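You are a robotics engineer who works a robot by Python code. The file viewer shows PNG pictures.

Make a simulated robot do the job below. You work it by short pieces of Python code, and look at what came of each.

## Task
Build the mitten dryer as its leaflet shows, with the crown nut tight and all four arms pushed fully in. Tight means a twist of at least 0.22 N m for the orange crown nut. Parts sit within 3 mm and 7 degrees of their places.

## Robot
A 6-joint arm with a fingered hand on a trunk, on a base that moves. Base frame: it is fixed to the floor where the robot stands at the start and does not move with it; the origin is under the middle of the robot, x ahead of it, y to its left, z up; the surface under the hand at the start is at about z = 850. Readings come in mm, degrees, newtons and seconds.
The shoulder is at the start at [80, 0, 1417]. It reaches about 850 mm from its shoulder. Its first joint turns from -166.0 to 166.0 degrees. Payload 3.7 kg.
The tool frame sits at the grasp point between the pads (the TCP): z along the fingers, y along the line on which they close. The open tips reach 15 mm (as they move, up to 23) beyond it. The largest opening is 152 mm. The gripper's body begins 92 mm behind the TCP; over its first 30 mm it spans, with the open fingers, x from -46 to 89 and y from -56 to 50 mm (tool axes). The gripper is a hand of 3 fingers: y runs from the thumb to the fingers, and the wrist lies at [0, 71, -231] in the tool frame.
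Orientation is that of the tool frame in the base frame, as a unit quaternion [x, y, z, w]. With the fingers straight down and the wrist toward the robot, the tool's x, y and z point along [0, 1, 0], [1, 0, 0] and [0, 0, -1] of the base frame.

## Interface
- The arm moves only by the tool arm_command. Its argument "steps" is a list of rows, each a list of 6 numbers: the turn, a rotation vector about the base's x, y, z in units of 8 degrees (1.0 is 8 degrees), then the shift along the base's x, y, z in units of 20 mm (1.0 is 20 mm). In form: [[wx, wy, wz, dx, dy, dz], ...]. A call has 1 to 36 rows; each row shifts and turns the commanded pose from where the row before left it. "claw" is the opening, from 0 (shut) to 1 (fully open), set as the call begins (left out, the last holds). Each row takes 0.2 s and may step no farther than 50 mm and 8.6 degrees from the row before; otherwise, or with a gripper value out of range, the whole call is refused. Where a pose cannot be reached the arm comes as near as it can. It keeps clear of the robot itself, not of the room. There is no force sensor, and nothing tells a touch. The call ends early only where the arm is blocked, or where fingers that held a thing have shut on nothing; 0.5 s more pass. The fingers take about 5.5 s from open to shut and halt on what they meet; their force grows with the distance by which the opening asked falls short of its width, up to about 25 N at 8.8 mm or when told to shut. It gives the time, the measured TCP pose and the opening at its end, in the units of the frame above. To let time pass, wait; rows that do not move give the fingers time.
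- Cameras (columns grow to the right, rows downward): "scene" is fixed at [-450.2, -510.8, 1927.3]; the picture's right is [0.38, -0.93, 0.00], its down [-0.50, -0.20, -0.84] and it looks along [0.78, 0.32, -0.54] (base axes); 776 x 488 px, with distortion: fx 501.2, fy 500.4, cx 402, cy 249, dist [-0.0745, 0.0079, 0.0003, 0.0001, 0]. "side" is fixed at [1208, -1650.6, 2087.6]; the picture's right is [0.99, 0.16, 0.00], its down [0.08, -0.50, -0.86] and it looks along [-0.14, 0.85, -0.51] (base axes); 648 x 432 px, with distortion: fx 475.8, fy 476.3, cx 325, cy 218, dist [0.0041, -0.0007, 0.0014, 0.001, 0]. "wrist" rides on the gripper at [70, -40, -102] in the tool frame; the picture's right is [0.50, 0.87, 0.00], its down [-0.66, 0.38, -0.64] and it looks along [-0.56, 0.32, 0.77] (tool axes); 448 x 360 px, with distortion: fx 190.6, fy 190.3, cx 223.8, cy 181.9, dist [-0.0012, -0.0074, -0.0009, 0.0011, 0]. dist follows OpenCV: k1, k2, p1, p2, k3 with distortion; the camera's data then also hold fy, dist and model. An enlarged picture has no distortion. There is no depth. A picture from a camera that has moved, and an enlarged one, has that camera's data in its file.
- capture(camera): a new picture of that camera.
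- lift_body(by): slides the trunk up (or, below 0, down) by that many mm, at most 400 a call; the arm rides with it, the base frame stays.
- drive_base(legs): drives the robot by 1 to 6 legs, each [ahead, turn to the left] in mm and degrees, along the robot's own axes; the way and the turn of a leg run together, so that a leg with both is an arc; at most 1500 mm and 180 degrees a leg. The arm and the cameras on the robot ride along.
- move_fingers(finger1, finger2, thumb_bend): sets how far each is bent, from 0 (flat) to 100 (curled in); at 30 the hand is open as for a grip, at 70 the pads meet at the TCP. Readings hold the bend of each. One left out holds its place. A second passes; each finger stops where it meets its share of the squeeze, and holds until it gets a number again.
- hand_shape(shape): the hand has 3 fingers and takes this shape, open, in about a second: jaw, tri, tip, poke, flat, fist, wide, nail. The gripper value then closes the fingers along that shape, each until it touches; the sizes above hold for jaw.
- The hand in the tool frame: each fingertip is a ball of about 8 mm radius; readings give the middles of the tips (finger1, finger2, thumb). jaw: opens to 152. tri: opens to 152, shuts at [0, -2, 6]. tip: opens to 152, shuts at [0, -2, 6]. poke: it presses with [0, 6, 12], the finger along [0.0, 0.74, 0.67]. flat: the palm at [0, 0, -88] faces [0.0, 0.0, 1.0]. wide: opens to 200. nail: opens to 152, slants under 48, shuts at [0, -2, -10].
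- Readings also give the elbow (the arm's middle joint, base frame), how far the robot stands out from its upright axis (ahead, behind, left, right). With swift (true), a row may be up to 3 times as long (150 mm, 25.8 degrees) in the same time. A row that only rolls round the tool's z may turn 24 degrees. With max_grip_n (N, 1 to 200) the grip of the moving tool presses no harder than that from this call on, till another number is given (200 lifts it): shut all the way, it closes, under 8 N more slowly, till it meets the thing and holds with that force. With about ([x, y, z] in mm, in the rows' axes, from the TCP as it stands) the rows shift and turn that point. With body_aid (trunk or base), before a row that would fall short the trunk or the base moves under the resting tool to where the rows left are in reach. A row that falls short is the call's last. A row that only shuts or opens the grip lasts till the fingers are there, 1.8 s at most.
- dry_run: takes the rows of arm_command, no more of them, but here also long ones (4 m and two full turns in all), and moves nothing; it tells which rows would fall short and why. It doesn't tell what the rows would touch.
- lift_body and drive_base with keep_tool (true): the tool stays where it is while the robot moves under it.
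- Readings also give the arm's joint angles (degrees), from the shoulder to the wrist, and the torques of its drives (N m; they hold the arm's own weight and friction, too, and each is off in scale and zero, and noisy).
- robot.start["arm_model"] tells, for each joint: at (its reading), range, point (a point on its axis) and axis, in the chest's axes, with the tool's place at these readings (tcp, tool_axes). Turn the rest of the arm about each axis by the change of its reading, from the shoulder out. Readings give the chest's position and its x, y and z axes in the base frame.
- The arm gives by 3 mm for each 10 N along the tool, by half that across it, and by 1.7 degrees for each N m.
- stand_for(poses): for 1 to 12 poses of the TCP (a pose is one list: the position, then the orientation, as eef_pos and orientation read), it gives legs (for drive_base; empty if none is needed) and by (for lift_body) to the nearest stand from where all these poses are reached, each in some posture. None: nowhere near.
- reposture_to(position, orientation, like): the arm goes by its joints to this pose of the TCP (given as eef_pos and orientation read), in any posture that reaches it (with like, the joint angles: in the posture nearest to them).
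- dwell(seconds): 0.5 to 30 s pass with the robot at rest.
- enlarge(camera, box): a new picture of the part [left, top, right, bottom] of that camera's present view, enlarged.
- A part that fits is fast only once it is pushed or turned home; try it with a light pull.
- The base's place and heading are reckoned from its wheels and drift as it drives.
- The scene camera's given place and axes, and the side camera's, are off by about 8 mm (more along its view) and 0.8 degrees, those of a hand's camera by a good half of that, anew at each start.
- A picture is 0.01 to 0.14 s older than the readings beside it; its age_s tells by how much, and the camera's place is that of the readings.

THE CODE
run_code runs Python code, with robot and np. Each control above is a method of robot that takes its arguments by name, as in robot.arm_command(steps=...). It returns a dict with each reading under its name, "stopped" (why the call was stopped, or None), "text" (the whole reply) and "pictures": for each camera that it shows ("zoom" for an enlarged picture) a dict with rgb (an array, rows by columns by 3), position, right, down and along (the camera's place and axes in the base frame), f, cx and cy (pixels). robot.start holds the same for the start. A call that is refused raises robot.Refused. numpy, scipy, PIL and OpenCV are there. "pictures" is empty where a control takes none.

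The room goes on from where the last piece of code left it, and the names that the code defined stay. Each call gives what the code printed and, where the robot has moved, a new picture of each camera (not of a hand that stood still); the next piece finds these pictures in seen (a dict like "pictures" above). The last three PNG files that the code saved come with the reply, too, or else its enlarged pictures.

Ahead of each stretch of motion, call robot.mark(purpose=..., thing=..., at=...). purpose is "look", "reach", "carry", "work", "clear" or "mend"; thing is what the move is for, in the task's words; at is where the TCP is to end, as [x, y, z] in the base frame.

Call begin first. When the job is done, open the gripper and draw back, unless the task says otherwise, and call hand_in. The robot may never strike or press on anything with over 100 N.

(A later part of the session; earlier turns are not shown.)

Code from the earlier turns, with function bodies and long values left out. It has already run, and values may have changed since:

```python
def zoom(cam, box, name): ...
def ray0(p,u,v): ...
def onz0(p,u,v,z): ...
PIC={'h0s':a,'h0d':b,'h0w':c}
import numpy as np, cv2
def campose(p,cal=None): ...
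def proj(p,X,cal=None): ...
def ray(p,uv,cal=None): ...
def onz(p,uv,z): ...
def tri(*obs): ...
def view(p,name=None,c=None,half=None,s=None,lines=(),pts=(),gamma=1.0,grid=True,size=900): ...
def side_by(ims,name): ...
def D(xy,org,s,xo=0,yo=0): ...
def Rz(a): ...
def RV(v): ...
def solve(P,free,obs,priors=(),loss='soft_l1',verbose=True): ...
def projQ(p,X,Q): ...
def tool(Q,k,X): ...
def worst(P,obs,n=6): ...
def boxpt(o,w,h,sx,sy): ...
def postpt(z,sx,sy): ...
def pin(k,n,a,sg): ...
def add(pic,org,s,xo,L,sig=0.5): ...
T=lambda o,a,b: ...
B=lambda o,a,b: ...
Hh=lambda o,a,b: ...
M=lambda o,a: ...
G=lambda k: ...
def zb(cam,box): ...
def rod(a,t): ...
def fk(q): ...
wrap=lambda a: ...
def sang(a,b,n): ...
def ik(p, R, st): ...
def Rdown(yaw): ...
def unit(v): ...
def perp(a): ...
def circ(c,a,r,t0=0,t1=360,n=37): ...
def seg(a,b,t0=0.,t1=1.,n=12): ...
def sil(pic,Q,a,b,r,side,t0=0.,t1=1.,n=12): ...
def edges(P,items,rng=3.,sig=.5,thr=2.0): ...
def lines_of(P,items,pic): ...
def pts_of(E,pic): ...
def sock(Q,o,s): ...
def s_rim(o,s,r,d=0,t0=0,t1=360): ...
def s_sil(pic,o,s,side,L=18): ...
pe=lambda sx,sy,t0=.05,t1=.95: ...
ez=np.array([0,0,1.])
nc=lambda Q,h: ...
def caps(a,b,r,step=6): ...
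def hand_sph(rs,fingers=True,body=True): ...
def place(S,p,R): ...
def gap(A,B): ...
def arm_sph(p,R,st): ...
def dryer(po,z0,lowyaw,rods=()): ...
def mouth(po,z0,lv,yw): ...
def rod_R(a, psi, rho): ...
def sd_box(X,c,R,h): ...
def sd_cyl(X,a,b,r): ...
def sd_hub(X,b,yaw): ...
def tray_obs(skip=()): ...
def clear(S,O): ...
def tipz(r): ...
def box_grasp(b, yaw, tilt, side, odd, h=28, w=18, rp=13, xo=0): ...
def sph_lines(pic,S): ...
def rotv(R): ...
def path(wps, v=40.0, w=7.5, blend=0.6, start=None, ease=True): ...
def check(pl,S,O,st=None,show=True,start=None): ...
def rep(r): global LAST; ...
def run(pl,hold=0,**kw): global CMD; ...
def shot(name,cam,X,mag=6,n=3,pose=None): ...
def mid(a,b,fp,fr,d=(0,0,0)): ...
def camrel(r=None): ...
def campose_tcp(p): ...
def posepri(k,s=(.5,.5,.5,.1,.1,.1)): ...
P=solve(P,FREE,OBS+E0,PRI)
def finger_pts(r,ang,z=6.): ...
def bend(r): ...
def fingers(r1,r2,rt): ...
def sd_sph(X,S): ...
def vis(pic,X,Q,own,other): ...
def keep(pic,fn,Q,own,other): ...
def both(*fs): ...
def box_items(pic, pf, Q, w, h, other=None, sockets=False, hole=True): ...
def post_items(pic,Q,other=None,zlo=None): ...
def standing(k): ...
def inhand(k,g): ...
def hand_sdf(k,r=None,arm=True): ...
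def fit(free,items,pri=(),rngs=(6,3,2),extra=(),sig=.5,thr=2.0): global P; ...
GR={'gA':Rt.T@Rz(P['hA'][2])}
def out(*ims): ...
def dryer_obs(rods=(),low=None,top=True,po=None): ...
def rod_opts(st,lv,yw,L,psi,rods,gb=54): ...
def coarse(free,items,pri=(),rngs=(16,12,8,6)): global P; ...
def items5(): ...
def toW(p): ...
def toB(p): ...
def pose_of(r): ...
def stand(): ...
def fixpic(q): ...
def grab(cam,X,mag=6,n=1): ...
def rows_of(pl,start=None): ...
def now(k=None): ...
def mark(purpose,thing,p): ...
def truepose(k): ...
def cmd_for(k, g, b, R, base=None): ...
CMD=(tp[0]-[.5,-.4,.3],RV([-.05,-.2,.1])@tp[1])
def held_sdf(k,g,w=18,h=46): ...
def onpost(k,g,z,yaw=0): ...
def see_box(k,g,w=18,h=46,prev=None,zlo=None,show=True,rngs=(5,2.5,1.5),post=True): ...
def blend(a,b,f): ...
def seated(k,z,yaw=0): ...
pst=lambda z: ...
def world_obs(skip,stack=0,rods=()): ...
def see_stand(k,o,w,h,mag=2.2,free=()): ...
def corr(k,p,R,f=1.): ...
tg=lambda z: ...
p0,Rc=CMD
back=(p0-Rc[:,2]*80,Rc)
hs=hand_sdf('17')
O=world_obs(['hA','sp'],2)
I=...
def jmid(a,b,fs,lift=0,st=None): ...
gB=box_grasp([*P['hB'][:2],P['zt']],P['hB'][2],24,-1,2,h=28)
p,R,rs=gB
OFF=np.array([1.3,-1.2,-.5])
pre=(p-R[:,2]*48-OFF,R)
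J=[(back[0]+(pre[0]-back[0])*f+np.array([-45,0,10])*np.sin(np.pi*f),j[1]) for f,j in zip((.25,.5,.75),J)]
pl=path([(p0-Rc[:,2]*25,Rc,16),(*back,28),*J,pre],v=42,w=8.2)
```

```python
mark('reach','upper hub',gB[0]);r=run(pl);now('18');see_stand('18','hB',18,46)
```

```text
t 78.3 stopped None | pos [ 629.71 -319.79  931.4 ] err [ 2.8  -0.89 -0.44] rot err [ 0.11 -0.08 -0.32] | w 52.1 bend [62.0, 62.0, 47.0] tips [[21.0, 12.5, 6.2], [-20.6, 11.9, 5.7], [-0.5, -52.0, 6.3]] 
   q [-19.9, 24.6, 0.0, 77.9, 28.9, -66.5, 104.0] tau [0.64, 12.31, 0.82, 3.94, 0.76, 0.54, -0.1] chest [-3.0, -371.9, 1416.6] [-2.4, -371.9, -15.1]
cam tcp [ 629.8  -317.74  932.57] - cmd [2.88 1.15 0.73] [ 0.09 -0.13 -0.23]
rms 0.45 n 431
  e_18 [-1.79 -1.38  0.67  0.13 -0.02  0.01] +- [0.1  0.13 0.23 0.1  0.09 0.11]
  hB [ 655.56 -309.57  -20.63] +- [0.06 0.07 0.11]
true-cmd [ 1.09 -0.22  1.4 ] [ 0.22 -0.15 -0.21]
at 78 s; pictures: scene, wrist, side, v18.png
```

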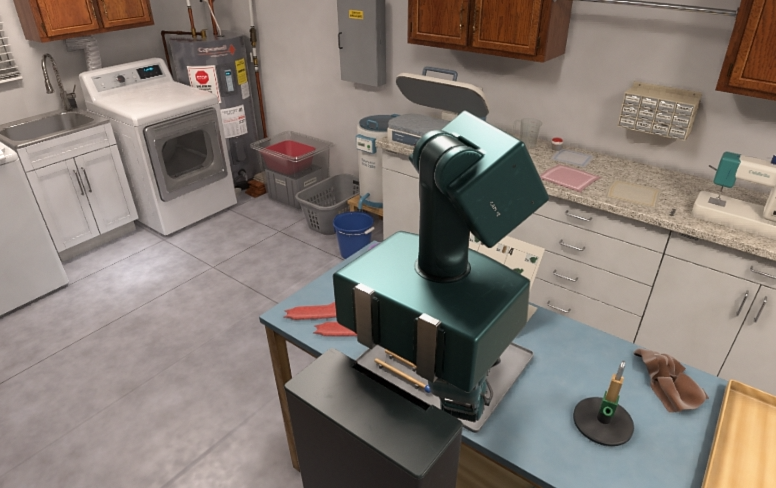

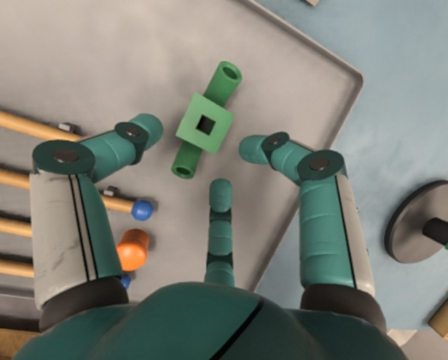

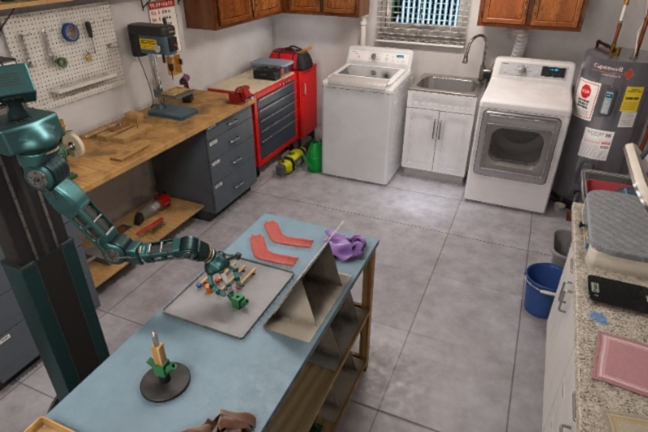

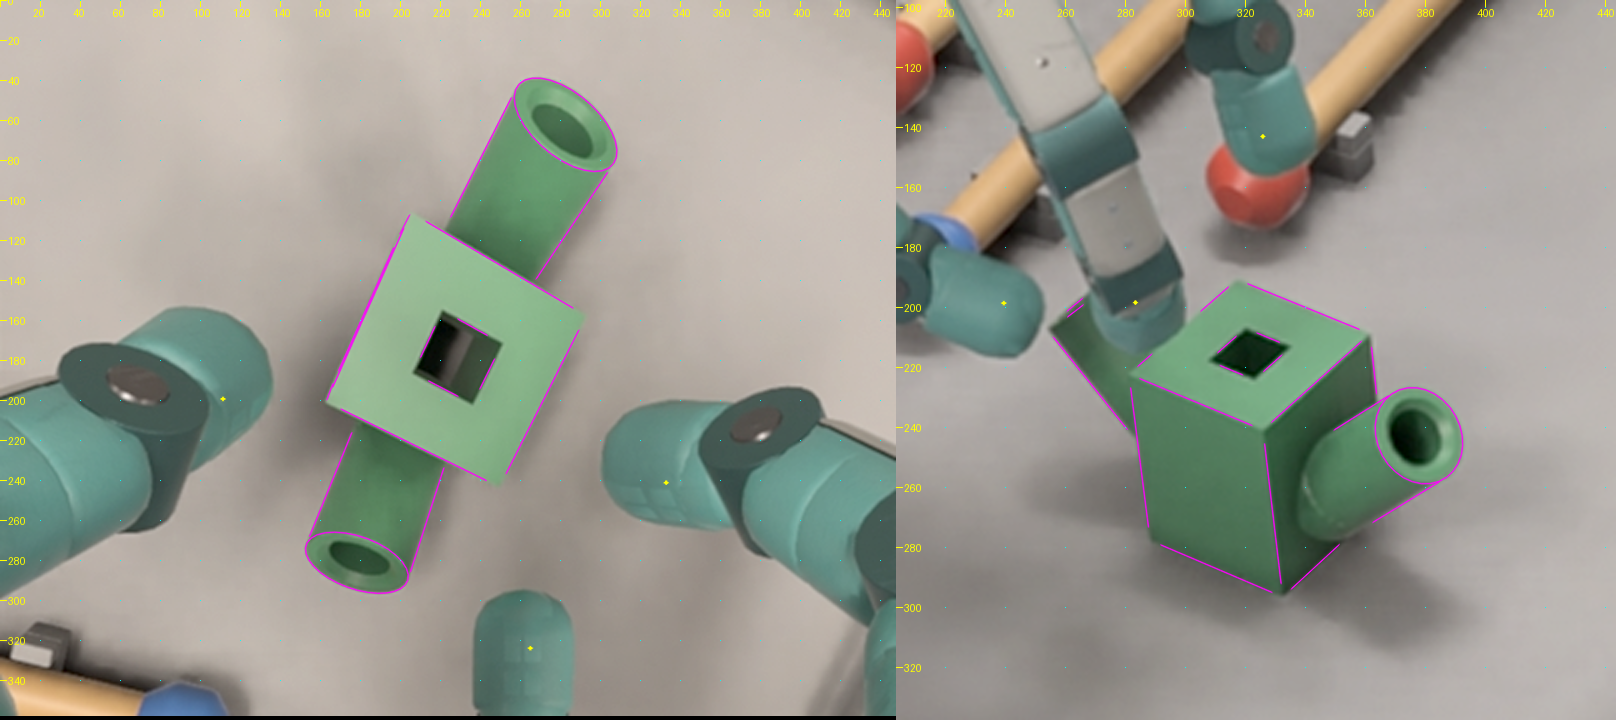

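```python
shot('nu18w','wrist',[*P['nu'],875],4,2,'18')
gB=box_grasp([*P['hB'][:2],P['zt']],P['hB'][2],24,-1,2,h=28,rp=14)
r=run(path([corr('18',gB[0],gB[1],.8)],v=11))
r=fingers(11,11,39);now('19')
P['e_19']=P['e_18'].copy();t,Rt=truepose('19');GR['gB']=Rt.T@Rz(P['hB'][2]);P['gB']=np.r_[Rt.T@(np.array([*P['hB'][:2],P['zt']])-t),0,0,0];print(P['gB'])
c=np.array([*P['hB'][:2],885]);shot('w19','wrist',c,2.2,2,'19');shot('d19','side',c,6,2);hs=hand_sdf('19')
I=box_items('w19',inhand('19','gB'),P,18,46,hs,True)+box_items('d19',inhand('19','gB'),P,18,46,hs,True)
coarse(['gB','e_19'],I,[posepri('19',(2,2,1,.2,.2,.2))],(8,6));fit(['gB','e_19'],I,[posepri('19',(2,2,1,.2,.2,.2))],rngs=(3,2));print(inhand('19','gB')(P)[0],rotv(inhand('19','gB')(P)[1]))
out(view(PIC['w19'],s=2,gamma=.7,lines=lines_of(P,I,'w19')),view(PIC['d19'],c=[324,218],half=120,s=3,gamma=.7,lines=lines_of(P,I,'d19')))
```

```text
t 80.0 stopped None | pos [ 647.33 -327.65  884.6 ] err [ 1.63 -1.35 -1.77] rot err [ 0.18 -0.15 -0.2 ] | w 52.1 bend [62.0, 62.0, 47.0] tips [[21.0, 12.5, 6.2], [-20.6, 11.9, 5.7], [-0.5, -52.0, 6.3]] 
   q [-18.6, 28.4, 0.0, 61.2, 33.3, -56.1, 95.1] tau [0.41, 12.29, 1.4, 3.84, 0.78, 0.56, -0.16] chest [-2.8, -371.9, 1416.6] [-2.4, -371.9, -15.1]
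t 81.3 stopped None | pos [ 646.83 -327.65  884.1 ] err [ 1.13 -1.35 -2.27] rot err [ 0.18 -0.15 -0.2 ] | w 33.7 bend [70.0, 70.0, 52.0] tips [[7.5, 5.1, 5.2], [-8.3, 5.2, 6.6], [0.1, -42.9, 6.2]] 
   q [-18.6, 28.3, 0.0, 61.2, 33.3, -56.1, 95.1] tau [-0.08, 13.1, 1.05, 3.83, 0.71, 0.61, -0.12] chest [-2.9, -371.8, 1416.6] [-2.4, -371.9, -15.1]
cam tcp [ 647.52 -327.9   885.46] - cmd [ 1.81 -1.59 -0.91] [ 0.2  -0.24 -0.24]
[-11.13 -21.77  30.32   0.     0.     0.  ]
rms 0.58 n 345
  gB [-11.7  -19.62  29.4   -0.7   -0.39   0.77] +- [0.1  0.12 0.11 0.15 0.12 0.09]
  e_19 [-0.95  0.72  0.45 -0.12 -0.2  -0.05] +- [0.4  0.96 0.85 0.19 0.17 0.14]
[ 654.91 -309.31  854.33] [ -0.46   0.22 -21.68]
at 81 s; pictures: scene, wrist, side, v19.png
```

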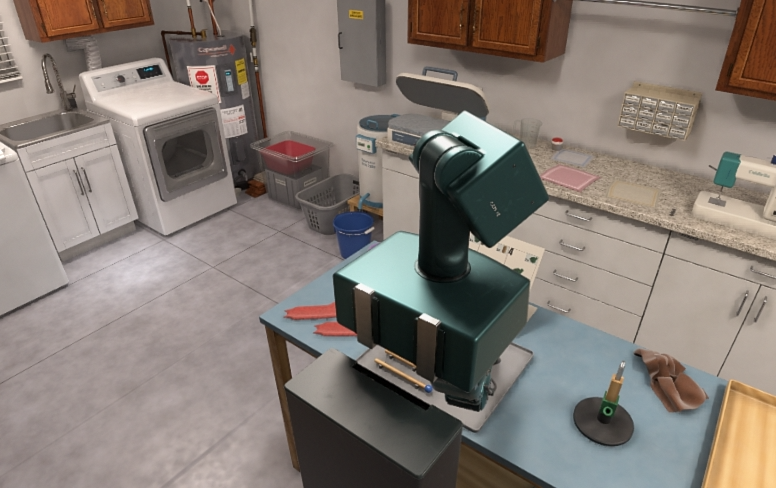

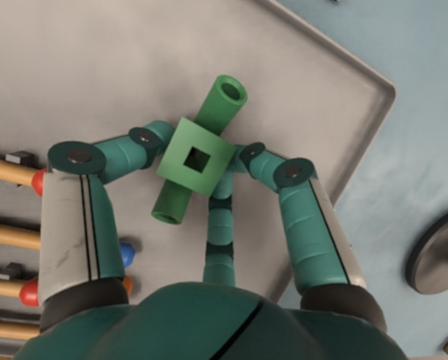

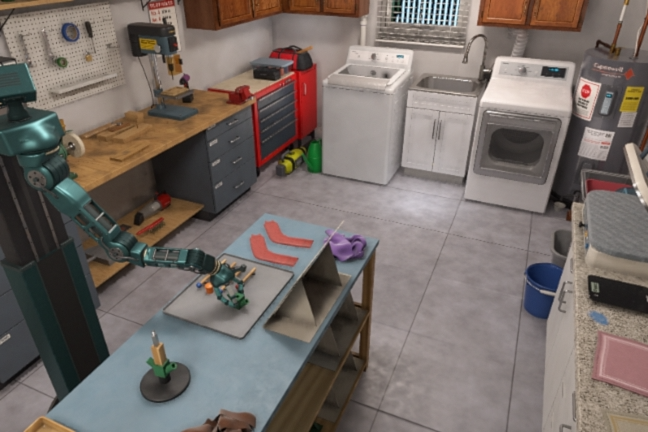

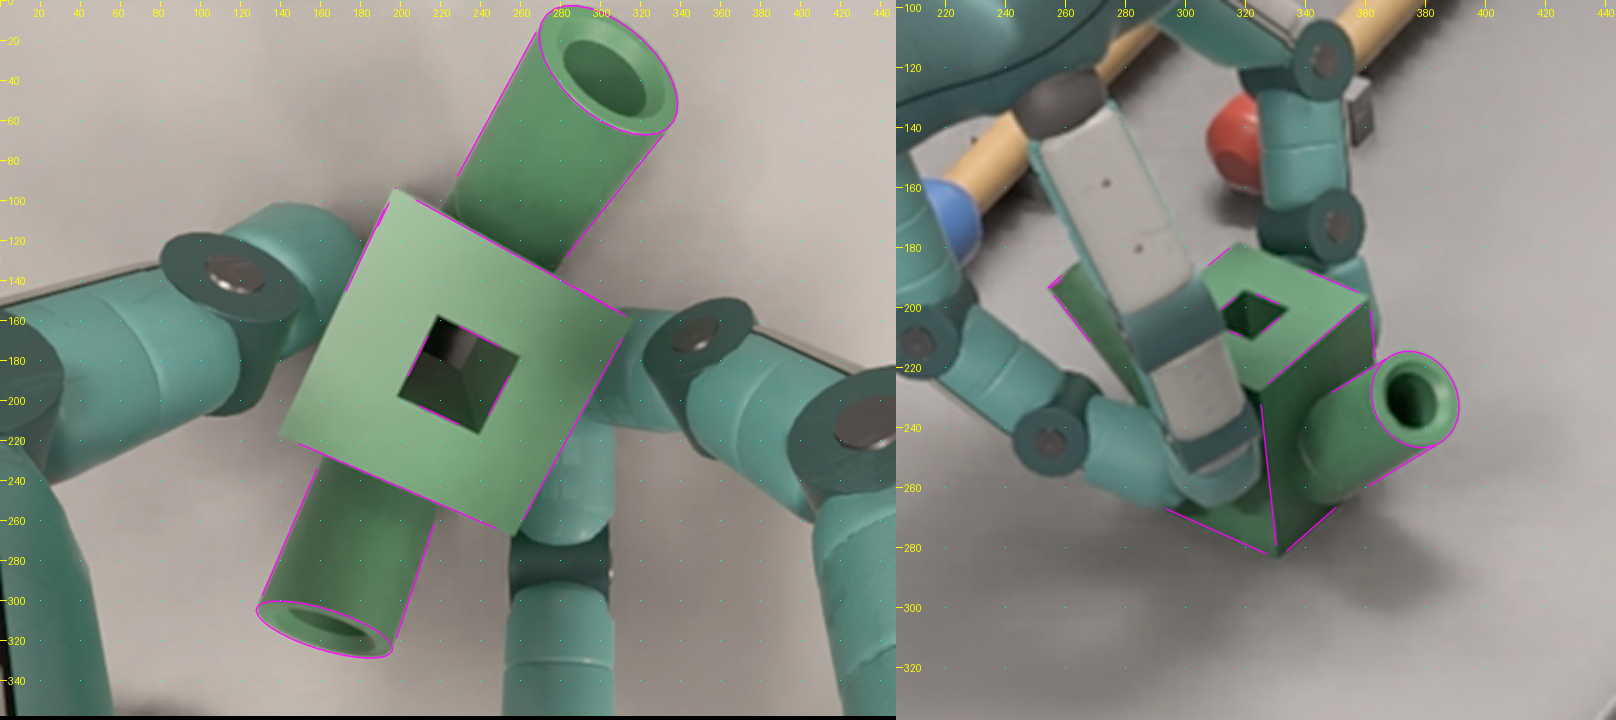

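```python
ab=onpost('19','gB',1084,-90);ab=(ab[0]+[0,1.2,0],ab[1]);p0,Rc=CMD
pl=path([(p0+[-3,-3,30],Rc,18),(ab[0]+[25,150,-20],mid(CMD,ab,.7,.72)[1]),(ab[0]+[6,60,4],mid(CMD,ab,.7,.94)[1]),(*ab,25)],v=42)
held=np.array([[*(P['gB'][:3]+GR['gB']@[a*18,b*18,0]),0] for a in (-1,0,1) for b in (-1,0,1)]+[[*(P['gB'][:3]+GR['gB']@[a*40,0,38]),13] for a in (-1,1)])
check(pl[2:],np.vstack([hand_sph([9,9,43]),held]),world_obs(['hA','sp','hB'],2),show=False,start=pl[1]);d=robot.dry_run(steps=rows_of(pl))['text'];print(d)
if d.startswith('every'):
    mark('carry','upper hub',onpost('19','gB',1016,-90)[0]);r=run(pl);P['e_x']=P['e_13'].copy();I=see_box('20','gB',prev='x',zlo=1020,rngs=(8,5,3,1.5))
```

```text
rows 14 min margin 20 hand (8.9, 'post') arm (192.7, 'top') max dq 9
every row is in reach
fingertips at the last pose, as now bent (base frame): [[510.0, -706.0, 1114.0], [511.0, -692.0, 1107.0], [558.0, -705.0, 1110.0]]
t 85.0 stopped None | pos [ 520.6  -694.12 1114.  ] err [ 0.19 -1.36 -1.87] rot err [-0.41  0.03 -0.23] | w 33.2 bend [70.0, 70.0, 52.0] tips [[7.5, 5.1, 5.2], [-8.5, 5.0, 5.0], [0.1, -42.9, 6.2]] 
   q [13.1, 35.1, 0.0, 101.8, -3.1, -90.9, 147.8] tau [-0.64, 13.72, 0.69, 3.39, 0.02, 0.87, -0.1] chest [-2.9, -371.8, 1416.6] [-2.4, -371.9, -15.1]
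cam tcp [ 522.03 -695.13 1115.58] - cmd [ 1.61 -2.36 -0.29] [-0.38  0.05 -0.24]
rms 0.4 n 734
  gB [-11.15 -18.85  29.17  -2.13   0.28   0.61] +- [0.09 0.12 0.11 0.16 0.11 0.08]
  e_20 [-0.76  0.43  0.44  0.01  0.05  0.08] +- [0.06 0.06 0.14 0.11 0.14 0.1 ]
  po [ 539.43 -698.75   -7.47] +- [0.08 0.05 0.32]
held at [ 539.96 -698.63 1084.95] [ -1.81   0.9  -97.36] off post [0.52 0.13] true-cmd [ 0.85 -1.93  0.15]
at 85 s; pictures: scene, wrist, side, v20.png
```

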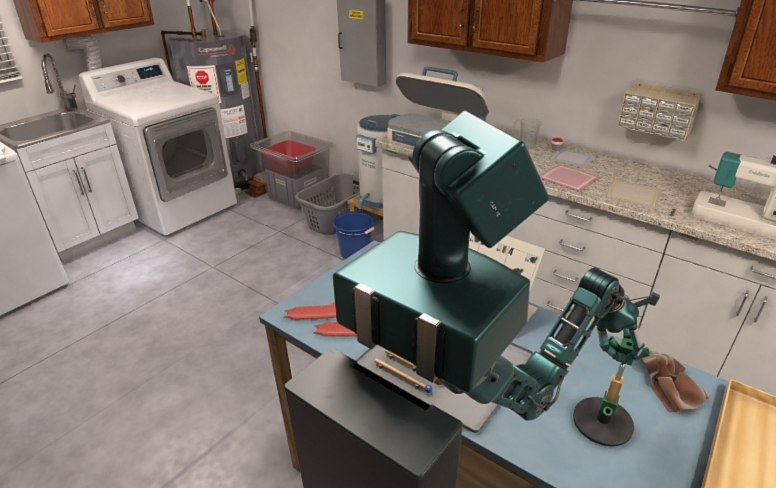

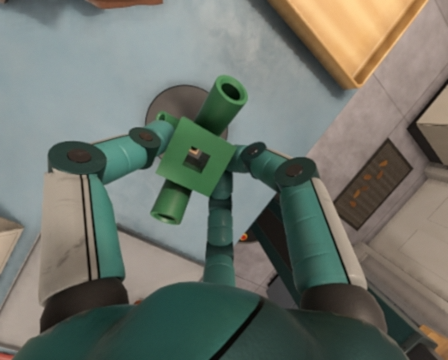

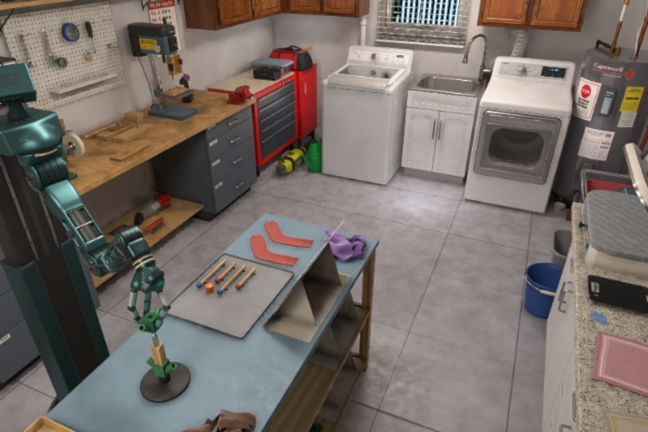

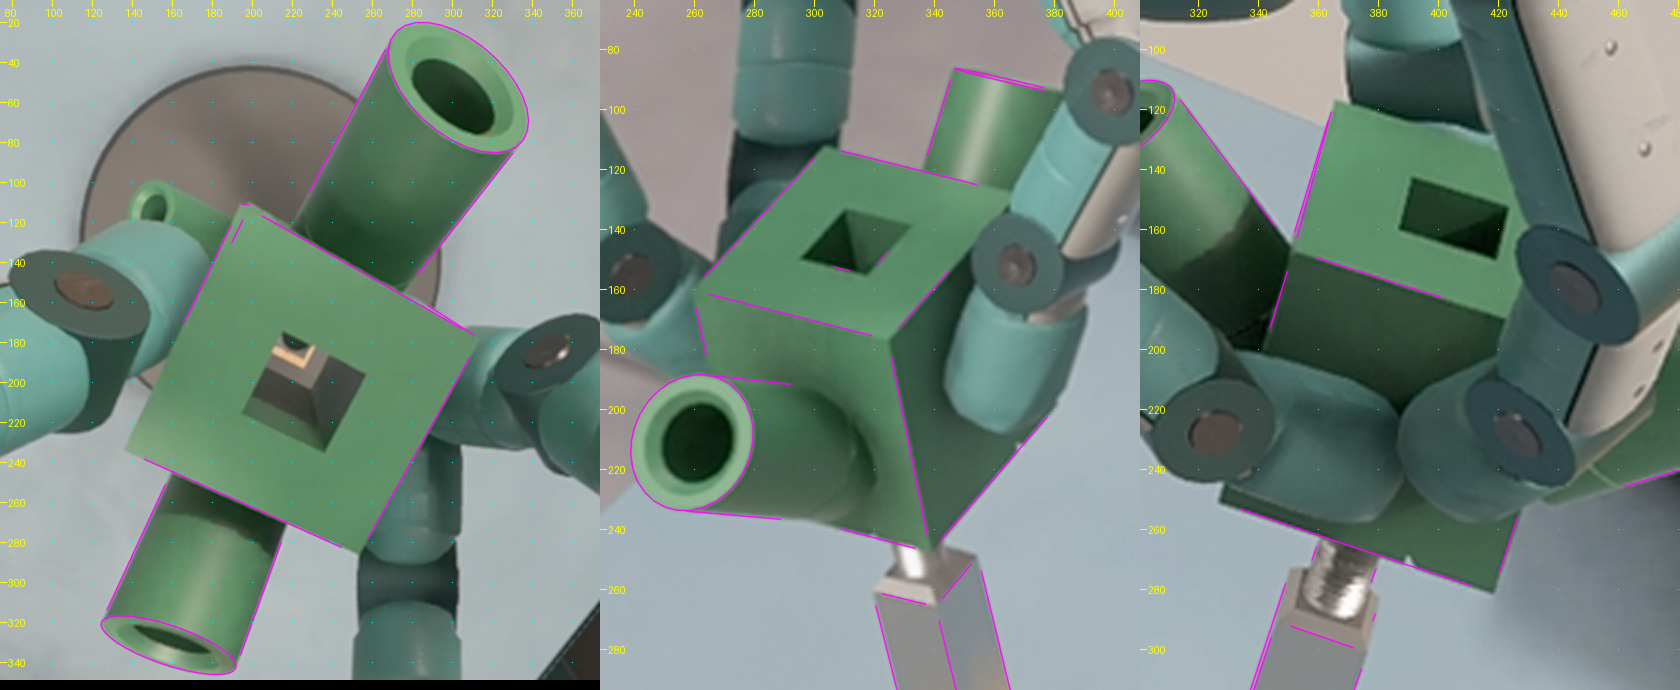

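```python
P['po']=np.array([539.45,-698.7,-7.0])
tg=lambda z:(onpost('20','gB',z,-90)[0]+[.4,-.7,0],onpost('20','gB',z,-90)[1])
r=run(path([(*tg(1079),4),(*tg(1063),6),(*tg(1053),3),(*tg(1042),6)],w=2));I=see_box('21','gB',prev='20',zlo=1016,rngs=(8,5,3,1.5))
```

```text
t 87.6 stopped None | pos [ 520.8  -694.52 1071.7 ] err [ 1.45 -0.6  -0.67] rot err [-0.47  0.   -0.16] | w 33.2 bend [70.0, 70.0, 52.0] tips [[7.5, 5.1, 5.2], [-8.5, 5.0, 5.0], [0.1, -42.9, 6.2]] 
   q [13.8, 29.8, 0.0, 100.3, -1.6, -82.6, 148.1] tau [0.19, 13.2, 0.89, 3.67, 0.2, 0.97, -0.16] chest [-2.9, -372.0, 1416.6] [-2.4, -371.9, -15.1]
cam tcp [ 519.97 -694.7  1072.31] - cmd [ 0.62 -0.79 -0.05] [-0.73 -0.05 -0.28]
rms 0.45 n 480
  gB [-11.27 -18.76  29.15  -2.28   0.08   0.52] +- [0.09 0.13 0.11 0.17 0.11 0.08]
  e_21 [-0.02 -0.46  0.37  0.03 -0.    0.08] +- [0.06 0.06 0.14 0.11 0.14 0.1 ]
  po [ 539.38 -698.52   -6.95] +- [0.12 0.1  0.29]
held at [ 539.6  -698.79 1042.19] [ -0.09  -0.09 -97.01] off post [ 0.22 -0.26] true-cmd [ 0.61 -1.25  0.32]
at 88 s; pictures: scene, wrist, side, v21.png
```

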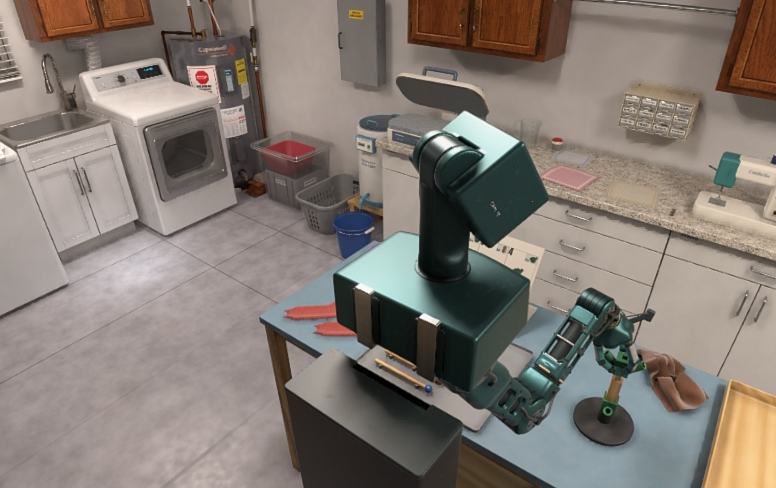

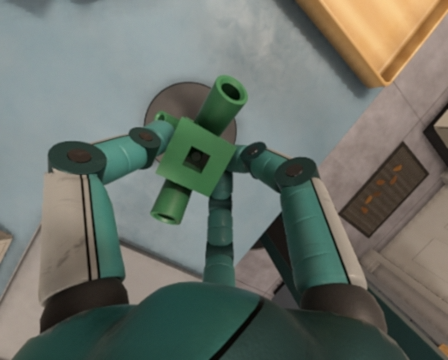

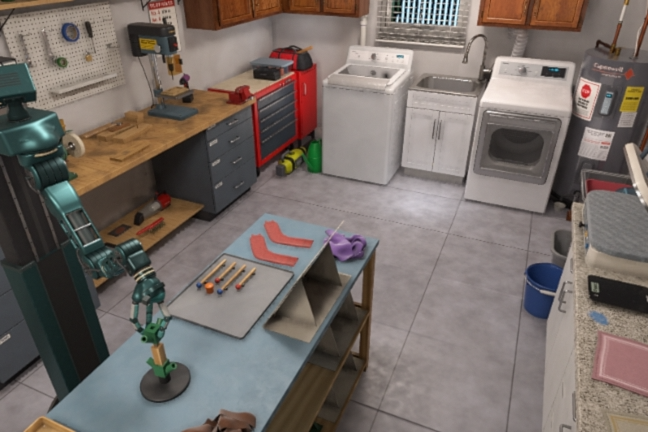

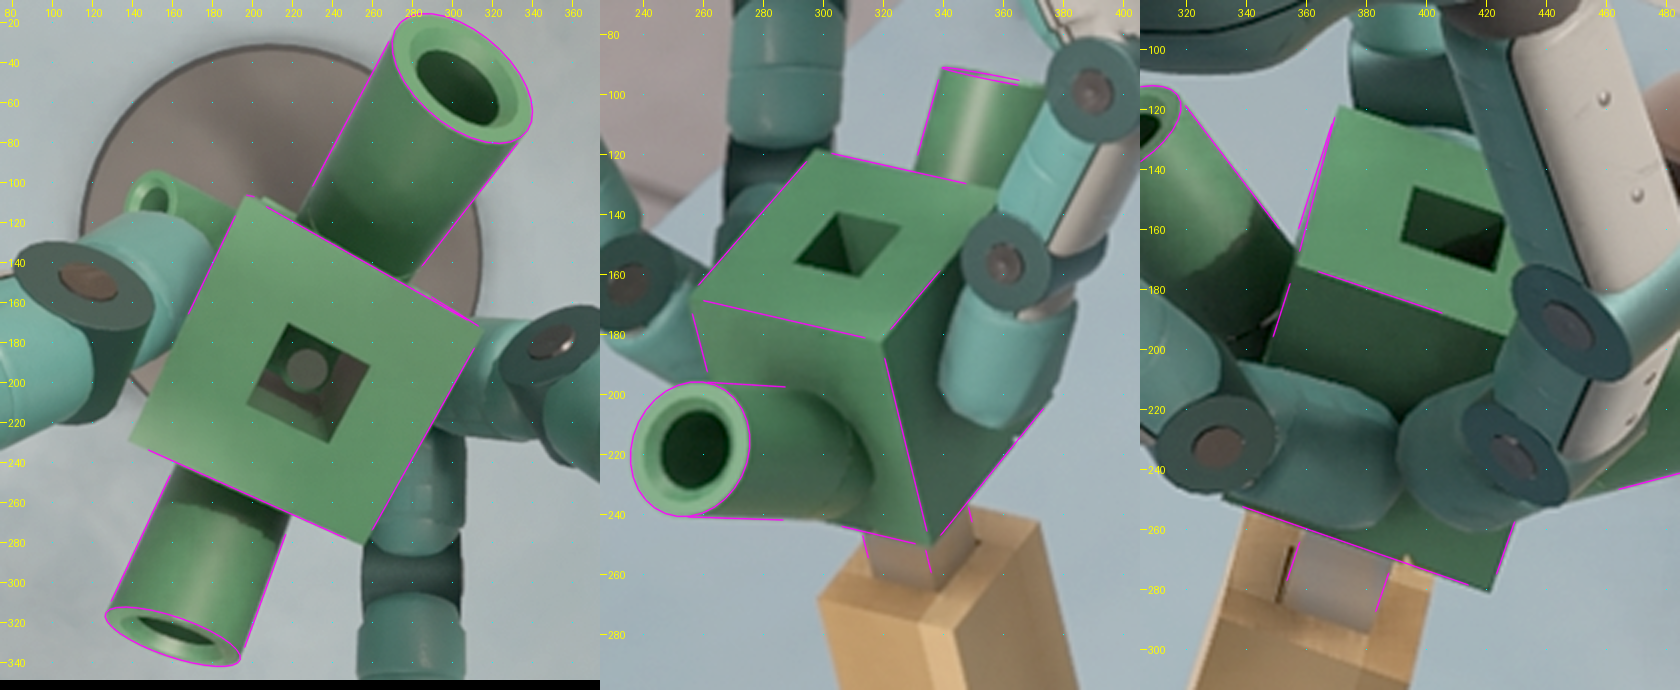

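```python
p0,Rc=CMD
r=run(path([(p0+[0,0,-20],Rc,8),(p0+[0,0,-28.2],Rc,4)]));now('22')
P['zB']=1016.;P['yB']=0.;shot('d22','side',[*P['po'][:2],990],6,2);shot('s22','scene',[*P['po'][:2],990],6,2);hs=hand_sdf('22');O=world_obs(['hA','sp','hB'],3);I=[]
for c in 'ds': I+=box_items(c+'22',seated('B','zB',90),P,18,46,both(hs,pst(1062)),True,False)+box_items(c+'22',seated('A','zA'),P,18,46,both(hs,O['spc'],O['h1']),True,False)
fit(['zB','yB','zA','yA'],I)
out(*[view(PIC[c+'22'],c=[*P['po'][:2],990],half=(130,190),s=2,gamma=.7,lines=lines_of(P,I,c+'22')) for c in 'ds'])
for z in (1417,1478):
    st=stand();st[2]=z
    for nm,p in (('nut on post',[*P['po'][:2],1100]),('above',[*P['po'][:2],1116]),('pick',[*P['nu'],885]),('pick+60',[*P['nu'],945]),('mid',[540,-480,1080])):
        print(z,nm,[(y,round(arm_sph(np.array(p),Rdown(y),st)[0])) for y in range(0,300,20)])
```

```text
t 89.5 stopped None | pos [ 522.   -694.12 1045.  ] err [ 2.65 -0.2   0.83] rot err [-0.63 -0.18 -0.28] | w 36.3 bend [65.0, 65.0, 53.0] tips [[14.1, 8.2, 8.2], [-13.5, 8.4, 7.1], [-0.3, -41.6, 5.9]] 
   q [13.8, 27.8, 0.0, 97.4, -1.6, -77.5, 148.3] tau [-0.26, 10.77, 0.34, 3.84, 0.06, 0.48, -0.04] chest [-2.8, -371.8, 1416.6] [-2.4, -371.9, -15.1]
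cam tcp [ 523.29 -695.08 1046.69] - cmd [ 3.94 -1.16  2.52] [-0.74 -0.25 -0.21]
rms 0.86 n 555
  zB 1016.0 +- 0.05
  yB -0.43 +- 0.11
  zA 900.0 +- 0.05
  yA 0.72 +- 0.09
1417 nut on post [(0, -99), (20, -5), (40, -3), (60, 4), (80, 12), (100, 18), (120, 15), (140, -3), (160, 4), (180, 22), (200, 16), (220, 9), (240, 1), (260, -5), (280, -99)]
1417 above [(0, -99), (20, -8), (40, -4), (60, 3), (80, 10), (100, 17), (120, 14), (140, -3), (160, 4), (180, 20), (200, 14), (220, 7), (240, 0), (260, -7), (280, -99)]
1417 pick [(0, 4), (20, -99), (40, 4), (60, 3), (80, 6), (100, 14), (120, 23), (140, 34), (160, 39), (180, 16), (200, -6), (220, 20), (240, 42), (260, 32), (280, 21)]
1417 pick+60 [(0, -16), (20, -17), (40, -16), (60, -12), (80, -5), (100, 4), (120, 14), (140, 24), (160, 33), (180, 12), (200, -6), (220, 16), (240, 31), (260, 22), (280, 12)]
1417 mid [(0, -39), (20, -34), (40, -26), (60, -17), (80, -7), (100, 1), (120, 8), (140, 14), (160, -1), (180, 1), (200, 13), (220, 8), (240, 0), (260, -9), (280, -18)]
1478 nut on post [(0, -99), (20, -99), (40, 6), (60, 12), (80, 19), (100, 27), (120, 18), (140, -2), (160, 6), (180, 26), (200, 24), (220, 16), (240, 9), (260, 6), (280, -99)]
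1478 above [(0, -99), (20, -99), (40, 3), (60, 9), (80, 17), (100, 24), (120, 17), (140, -2), (160, 6), (180, 25), (200, 22), (220, 14), (240, 7), (260, 3), (280, -99)]
1478 pick [(0, -99), (20, -99), (40, -99), (60, -99), (80, -99), (100, 28), (120, 35), (140, 45), (160, 46), (180, 20), (200, -5), (220, 25), (240, 50), (260, 43), (280, 33)]
1478 pick+60 [(0, 5), (20, -99), (40, 4), (60, 3), (80, 7), (100, 14), (120, 23), (140, 34), (160, 39), (180, 16), (200, -6), (220, 20), (240, 42), (260, 32), (280, 22)]
1478 mid [(0, -29), (20, -26), (40, -19), (60, -10), (80, -1), (100, 9), (120, 17), (140, 19), (160, 0), (180, 2), (200, 21), (220, 16), (240, 8), (260, -2), (280, -11)]
at 90 s; pictures: scene, wrist, side, v22.png
```

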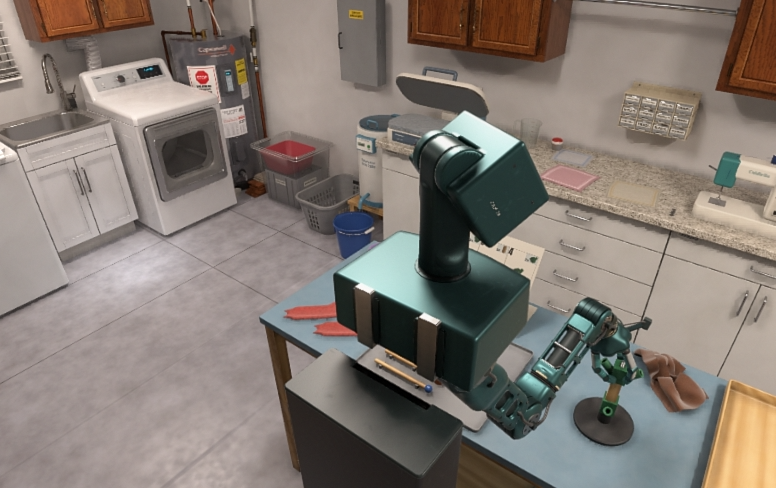

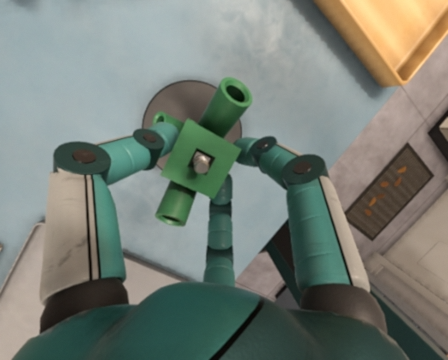

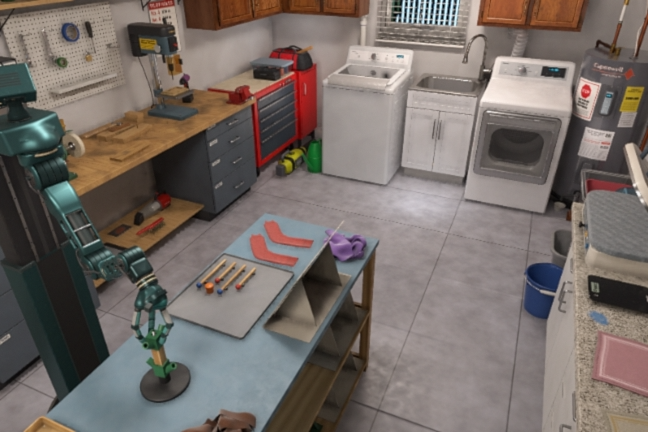

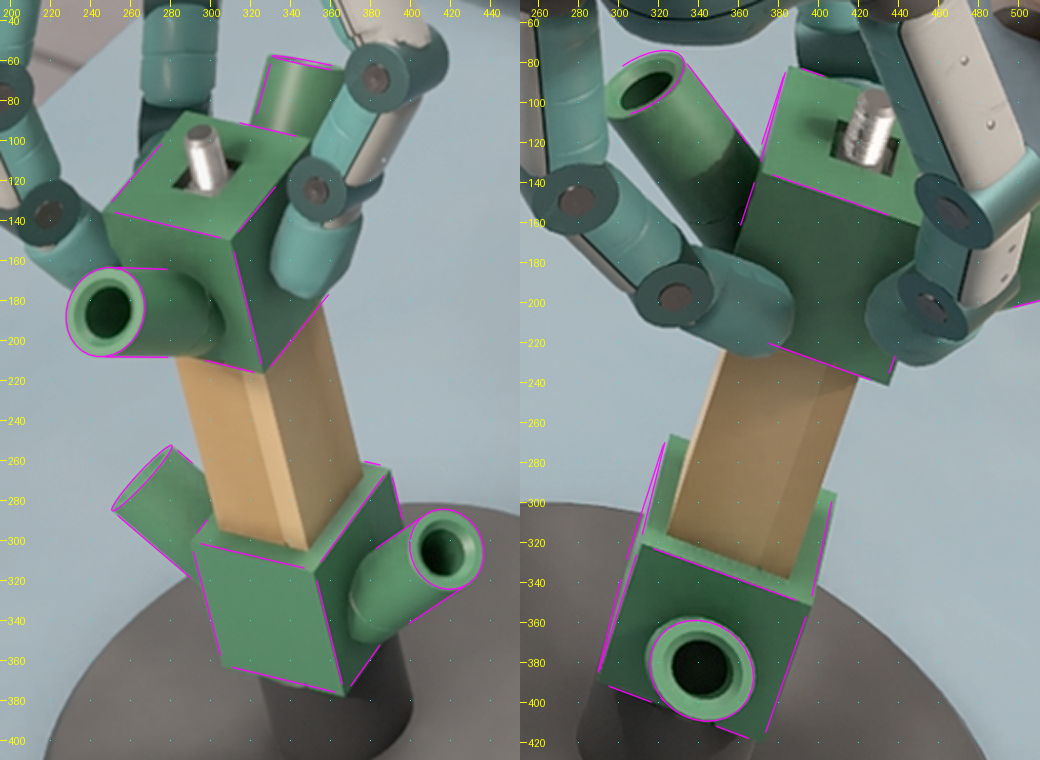

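```python
P['pz0']=900.
def rod_pick(k,gb,psi,roll=0,yo=-5.):
    u=unit((P['e'+k]-P[k])*[1,1,0]);R=rod_R(-u,psi,roll);return P[k]+u*gb-R@Rz(psi-180)@[0,yo,6],R
for z in (1417,):
  st=stand();st[2]=z
  for psi in (120,180,240,300):
    print('psi',psi,[(k,round(arm_sph(*rod_pick(k,60,psi),st)[0]),None if arm_sph(*rod_pick(k,60,psi),st)[1] is None else arm_sph(*rod_pick(k,60,psi),st)[1][4:].round(0).tolist()) for k in ('b1','r1','b2','r2')])
    for lv,yw,L,gb,rods in [(0,-7,190,75,[(0,173,190)]),(0,173,190,75,[(0,-7,190)]),(1,83,135,54,[(0,-7,190),(0,173,190),(1,263,135)]),(1,263,135,54,[(0,-7,190),(0,173,190),(1,83,135)])]:
        m,a=mouth(P['po'],P['pz0'],lv,yw);o=rod_opts(st,lv,yw,L,psi,rods,gb)
        print('   ',lv,yw,[(x[:3],arm_sph(m+a*(L-gb-28),rod_R(a,psi,x[0]),st)[1][4:].round(0).astype(int).tolist(),round(np.linalg.norm(rotv(rod_R(a,psi,x[0])@rod_pick('b1',60,psi)[1].T)))) for x in o if x[2]>10])
```

```text
psi 120 [('b1', 13, [-38.0, -102.0, -72.0]), ('r1', -99, None), ('b2', -99, None), ('r2', -99, None)]
    0 -7 [((-60, 32, 23), [-103, -22, -136], 96)]
    0 173 []
    1 83 [((-120, 34, 12), [130, -63, -32], 145), ((-105, 45, 12), [111, -68, -5], 149), ((-75, 21, 12), [93, -93, 31], 159), ((-60, 8, 12), [90, -106, 41], 164)]
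    1 263 [((90, 17, 12), [147, -61, 63], 101)]
psi 180 [('b1', 43, [-31.0, -72.0, -127.0]), ('r1', 51, [-33.0, -63.0, -121.0]), ('b2', 41, [-29.0, -59.0, -131.0]), ('r2', -99, None)]
    0 -7 [((-60, 53, 16), [-17, -46, 95], 96)]
    0 173 [((60, 32, 30), [-99, -82, -124], 87), ((75, 37, 39), [-113, -77, -116], 90), ((90, 34, 45), [-130, -74, -104], 96)]
    1 83 [((-120, 41, 18), [72, -36, -28], 145), ((-105, 35, 18), [61, -60, -15], 149), ((-90, 29, 18), [58, -83, -10], 154), ((-75, 9, 14), [57, -103, -7], 159)]
    1 263 [((15, 44, 17), [1, -58, 128], 49), ((30, 42, 18), [26, -49, 111], 56), ((45, 46, 18), [58, -47, 84], 65), ((60, 56, 18), [88, -55, 58], 76), ((75, 41, 18), [108, -72, 39], 88), ((90, 18, 18), [117, -95, 20], 101)]
psi 240 [('b1', 14, [14.0, -62.0, 158.0]), ('r1', 15, [15.0, -53.0, 157.0]), ('b2', 27, [21.0, -55.0, 145.0]), ('r2', -99, None)]
    0 -7 []
    0 173 [((60, 13, 22), [-57, -72, 159], 87), ((75, 12, 33), [-67, -60, 160], 90), ((90, 7, 46), [99, 47, -14], 96), ((105, 19, 51), [74, 35, 2], 103), ((120, 25, 38), [30, 30, 35], 111)]
    1 83 [((-120, 37, 23), [-30, -32, 21], 145), ((-105, 28, 23), [2, -46, -18], 149), ((-90, 24, 23), [15, -67, -36], 154), ((-75, 20, 23), [20, -87, -47], 159), ((-60, 4, 23), [22, -104, -55], 164)]
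    1 263 [((-15, 15, 13), [-8, -98, 98], 47), ((75, 22, 20), [71, -89, 10], 88), ((90, 16, 23), [80, -96, -13], 101)]
psi 300 [('b1', 25, [40.0, -90.0, 96.0]), ('r1', 29, [41.0, -76.0, 86.0]), ('b2', -99, None), ('r2', -99, None)]
    0 -7 []
    0 173 [((60, 5, 13), [-31, -100, 104], 87), ((75, 15, 40), [-41, -91, 99], 90), ((90, 28, 51), [-50, -80, 97], 96), ((105, 43, 51), [-61, -67, 97], 103), ((120, 53, 51), [-76, -52, 102], 111)]
    1 83 [((-120, 52, 23), [-96, -56, 32], 145), ((-105, 39, 23), [-77, -38, 5], 149), ((-90, 29, 23), [-36, -32, -44], 154), ((-75, 24, 18), [-2, -44, -83], 159), ((15, 8, 13), [13, -91, -151], 168)]
    1 263 [((60, 12, 23), [16, -98, -7], 76), ((75, 21, 23), [31, -88, -23], 88), ((90, 28, 18), [46, -82, -42], 101)]
at 90 s; pictures: none, as the robot has not moved
```

```python
O=world_obs(['hA','sp','hB'],3);p0,Rc=CMD
print([clear(place(hand_sph([23,23,52]),p0+[1,-1,dz],Rc),O) for dz in range(0,70,10)])
mark('clear','upper hub',p0+[0,0,60]);r=fingers(23,23,51)
CMD=(p0+[0,0,60],Rc);r=rep(robot.lift_body(by=60));print(r['trunk travel left (down, up)']);now('23')
gN=(np.array([*P['nu'],P['zt']+25+6]),Rdown(254));pre=(gN[0]+[0,0,42]-[1.2,-1,0],gN[1])
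pl=path([(CMD[0]+[0,45,8],mid(CMD,pre,0,.14)[1]),mid(CMD,pre,.5,.55,(25,0,25)),mid(CMD,pre,.9,.92,(4,0,10)),pre],v=44,w=8)
check(pl,hand_sph([28,28,45]),O);print(robot.dry_run(steps=rows_of(pl))['text'])
```

```text
[(3.0, 'h1'), (3.0, 'h1'), (3.2, 'h1'), (3.2, 'h1'), (5.7, 'h1'), (12.8, 'h1'), (21.4, 'post')]
t 90.7 stopped None | pos [ 521.31 -695.52 1044.7 ] err [ 1.95 -1.6   0.53] rot err [-0.62 -0.02 -0.32] | w 52.0 bend [62.0, 62.0, 47.0] tips [[20.1, 10.3, 6.0], [-19.7, 10.9, 7.5], [-0.3, -53.0, 6.0]] 
   q [13.9, 27.6, 0.0, 97.4, -1.6, -77.5, 148.2] tau [-0.15, 12.16, 0.95, 3.66, 0.12, 0.79, -0.17] chest [-3.2, -372.0, 1416.6] [-2.4, -371.9, -15.1]
t 92.0 stopped None | pos [ 520.6  -694.32 1103.4 ] err [ 1.25 -0.4  -0.77] rot err [-0.55 -0.11 -0.3 ] | w 51.9 bend [62.0, 62.0, 47.0] tips [[20.1, 10.3, 6.0], [-19.7, 10.9, 7.5], [0.7, -51.6, 6.2]] 
   q [13.8, 27.6, 0.0, 97.2, -1.6, -77.3, 148.3] tau [-0.65, 13.51, 0.86, 3.62, 0.13, 0.68, -0.14] chest [-2.0, -373.0, 1477.5] [-2.4, -371.9, -15.1]
[-837.0, 3.0]
cam tcp [ 521.5  -695.2  1103.42] - cmd [ 2.15 -1.28 -0.75] [-0.55  0.   -0.34]
[ 519. -684. 1106.] margin 25 [ 14.  27.  99.   1. -80. 147.] (20.8, 'post') (227.9, 'h1')
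[ 520. -659. 1108.] margin 28 [ 12.  26. 102.   5. -84. 144.] (25.9, 'post') (237.1, 'h1')
[ 522. -625. 1102.] margin 28 [ 10.  25. 104.   9. -87. 141.] (32.1, 'h1') (241.7, 'h1')
[ 527. -587. 1087.] margin 27 [  7.  23. 105.  12. -88. 139.] (36.0, 'h1') (241.7, 'h1')
[ 532. -549. 1072.] margin 27 [  4.  22. 104.  15. -88. 136.] (47.5, 'h1') (240.8, 'h1')
[ 536. -510. 1057.] margin 27 [  0.  21. 102.  18. -88. 134.] (68.3, 'h1') (240.9, 'h1')
[ 539. -471. 1041.] margin 27 [ -3.  20. 100.  21. -88. 132.] (99.4, 'h1') (242.3, 'h1')
[ 537. -433. 1024.] margin 28 [ -7.  19.  98.  24. -87. 129.] (133.9, 'h1') (246.3, 'h1')
[ 532. -396. 1006.] margin 29 [-10.  18.  96.  26. -86. 127.] (133.7, 'top') (245.3, 'top')
[ 527. -358.  988.] margin 30 [-14.  18.  92.  29. -85. 125.] (104.1, 'nu') (244.4, 'top')
[ 522. -321.  970.] margin 32 [-18.  18.  88.  31. -83. 122.] (69.2, 'nu') (245.3, 'top')
[ 518. -284.  951.] margin 34 [-22.  19.  82.  34. -81. 118.] (45.3, 'nu') (247.9, 'top')
[ 515. -255.  934.] margin 37 [-25.  21.  76.  35. -78. 115.] (31.9, 'nu') (237.6, 'nu')
[ 513. -244.  927.] margin 38 [-26.  21.  73.  36. -77. 114.] (23.9, 'nu') (228.8, 'nu')
rows 14 min margin 25 hand (20.8, 'post') arm (227.9, 'h1') max dq 6
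every row is in reach
fingertips at the last pose, as now bent (base frame): [[526.0, -265.0, 920.0], [488.0, -254.0, 920.0], [524.0, -199.0, 921.0]]
at 92 s; pictures: scene, wrist, side
```

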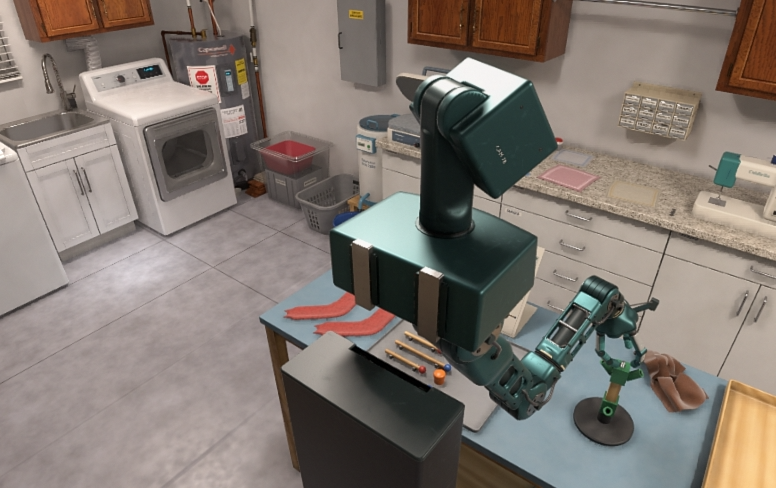

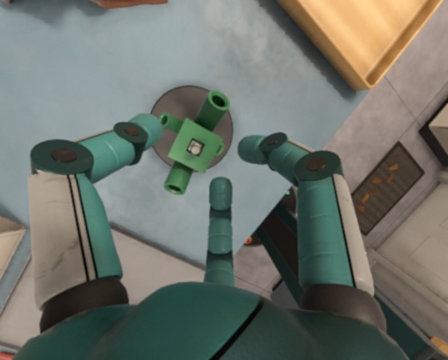

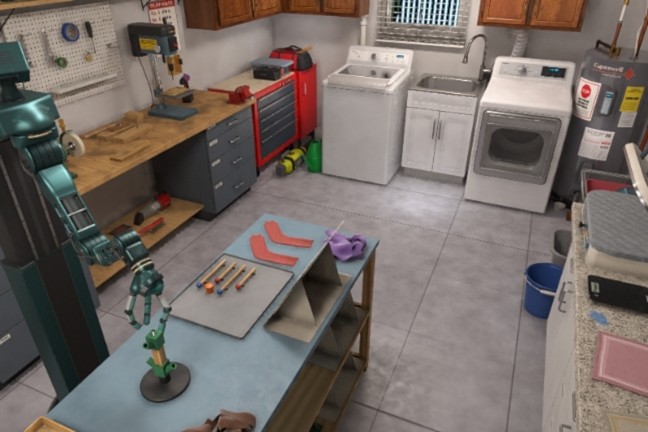

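```python
mark('reach','crown nut',gN[0]);r=run(pl,claw=0.31);now('24')
c=np.array([*P['nu'],875]);shot('w24','wrist',c,2.2,2,'24');shot('d24','side',c+[0,0,15],6,2);shot('s24','scene',c+[0,0,15],6,2)
L=[circ(nc(P,h),ez,rr) for rr,h in ((15,0),(15,18),(17,30))];tp=list(tool(P,'24',r['fingertips']))+[P['b1'],P['b2'],P['r1']]
out(view(PIC['w24'],s=2,lines=L,pts=tp),*[view(PIC[k+'24'],c=c+[0,0,15],half=(80,110),s=3,lines=L,pts=tp) for k in 'ds'])
out(view(PIC['nu1w'],s=2,lines=L),view(PIC['nu18w'],s=2))
```

```text
t 95.2 stopped None | pos [ 514.26 -246.03  927.4 ] err [ 0.89 -1.87  0.39] rot err [-0.29 -0.42 -0.09] | w 46.9 bend [58.0, 58.0, 58.0] tips [[27.6, 16.1, 5.8], [-26.9, 15.6, 6.0], [0.0, -32.2, 6.0]] 
   q [-25.5, 21.2, 0.0, 73.6, 35.8, -76.7, 113.8] tau [-0.41, 10.44, 0.52, 3.91, 0.8, 0.33, 0.04] chest [-2.0, -372.9, 1477.4] [-2.4, -371.9, -15.1]
cam tcp [ 515.76 -245.57  929.72] - cmd [ 2.39 -1.41  2.71] [-0.36 -0.45 -0.2 ]
at 95 s; pictures: scene, wrist, side, v23.png, v24.png
```

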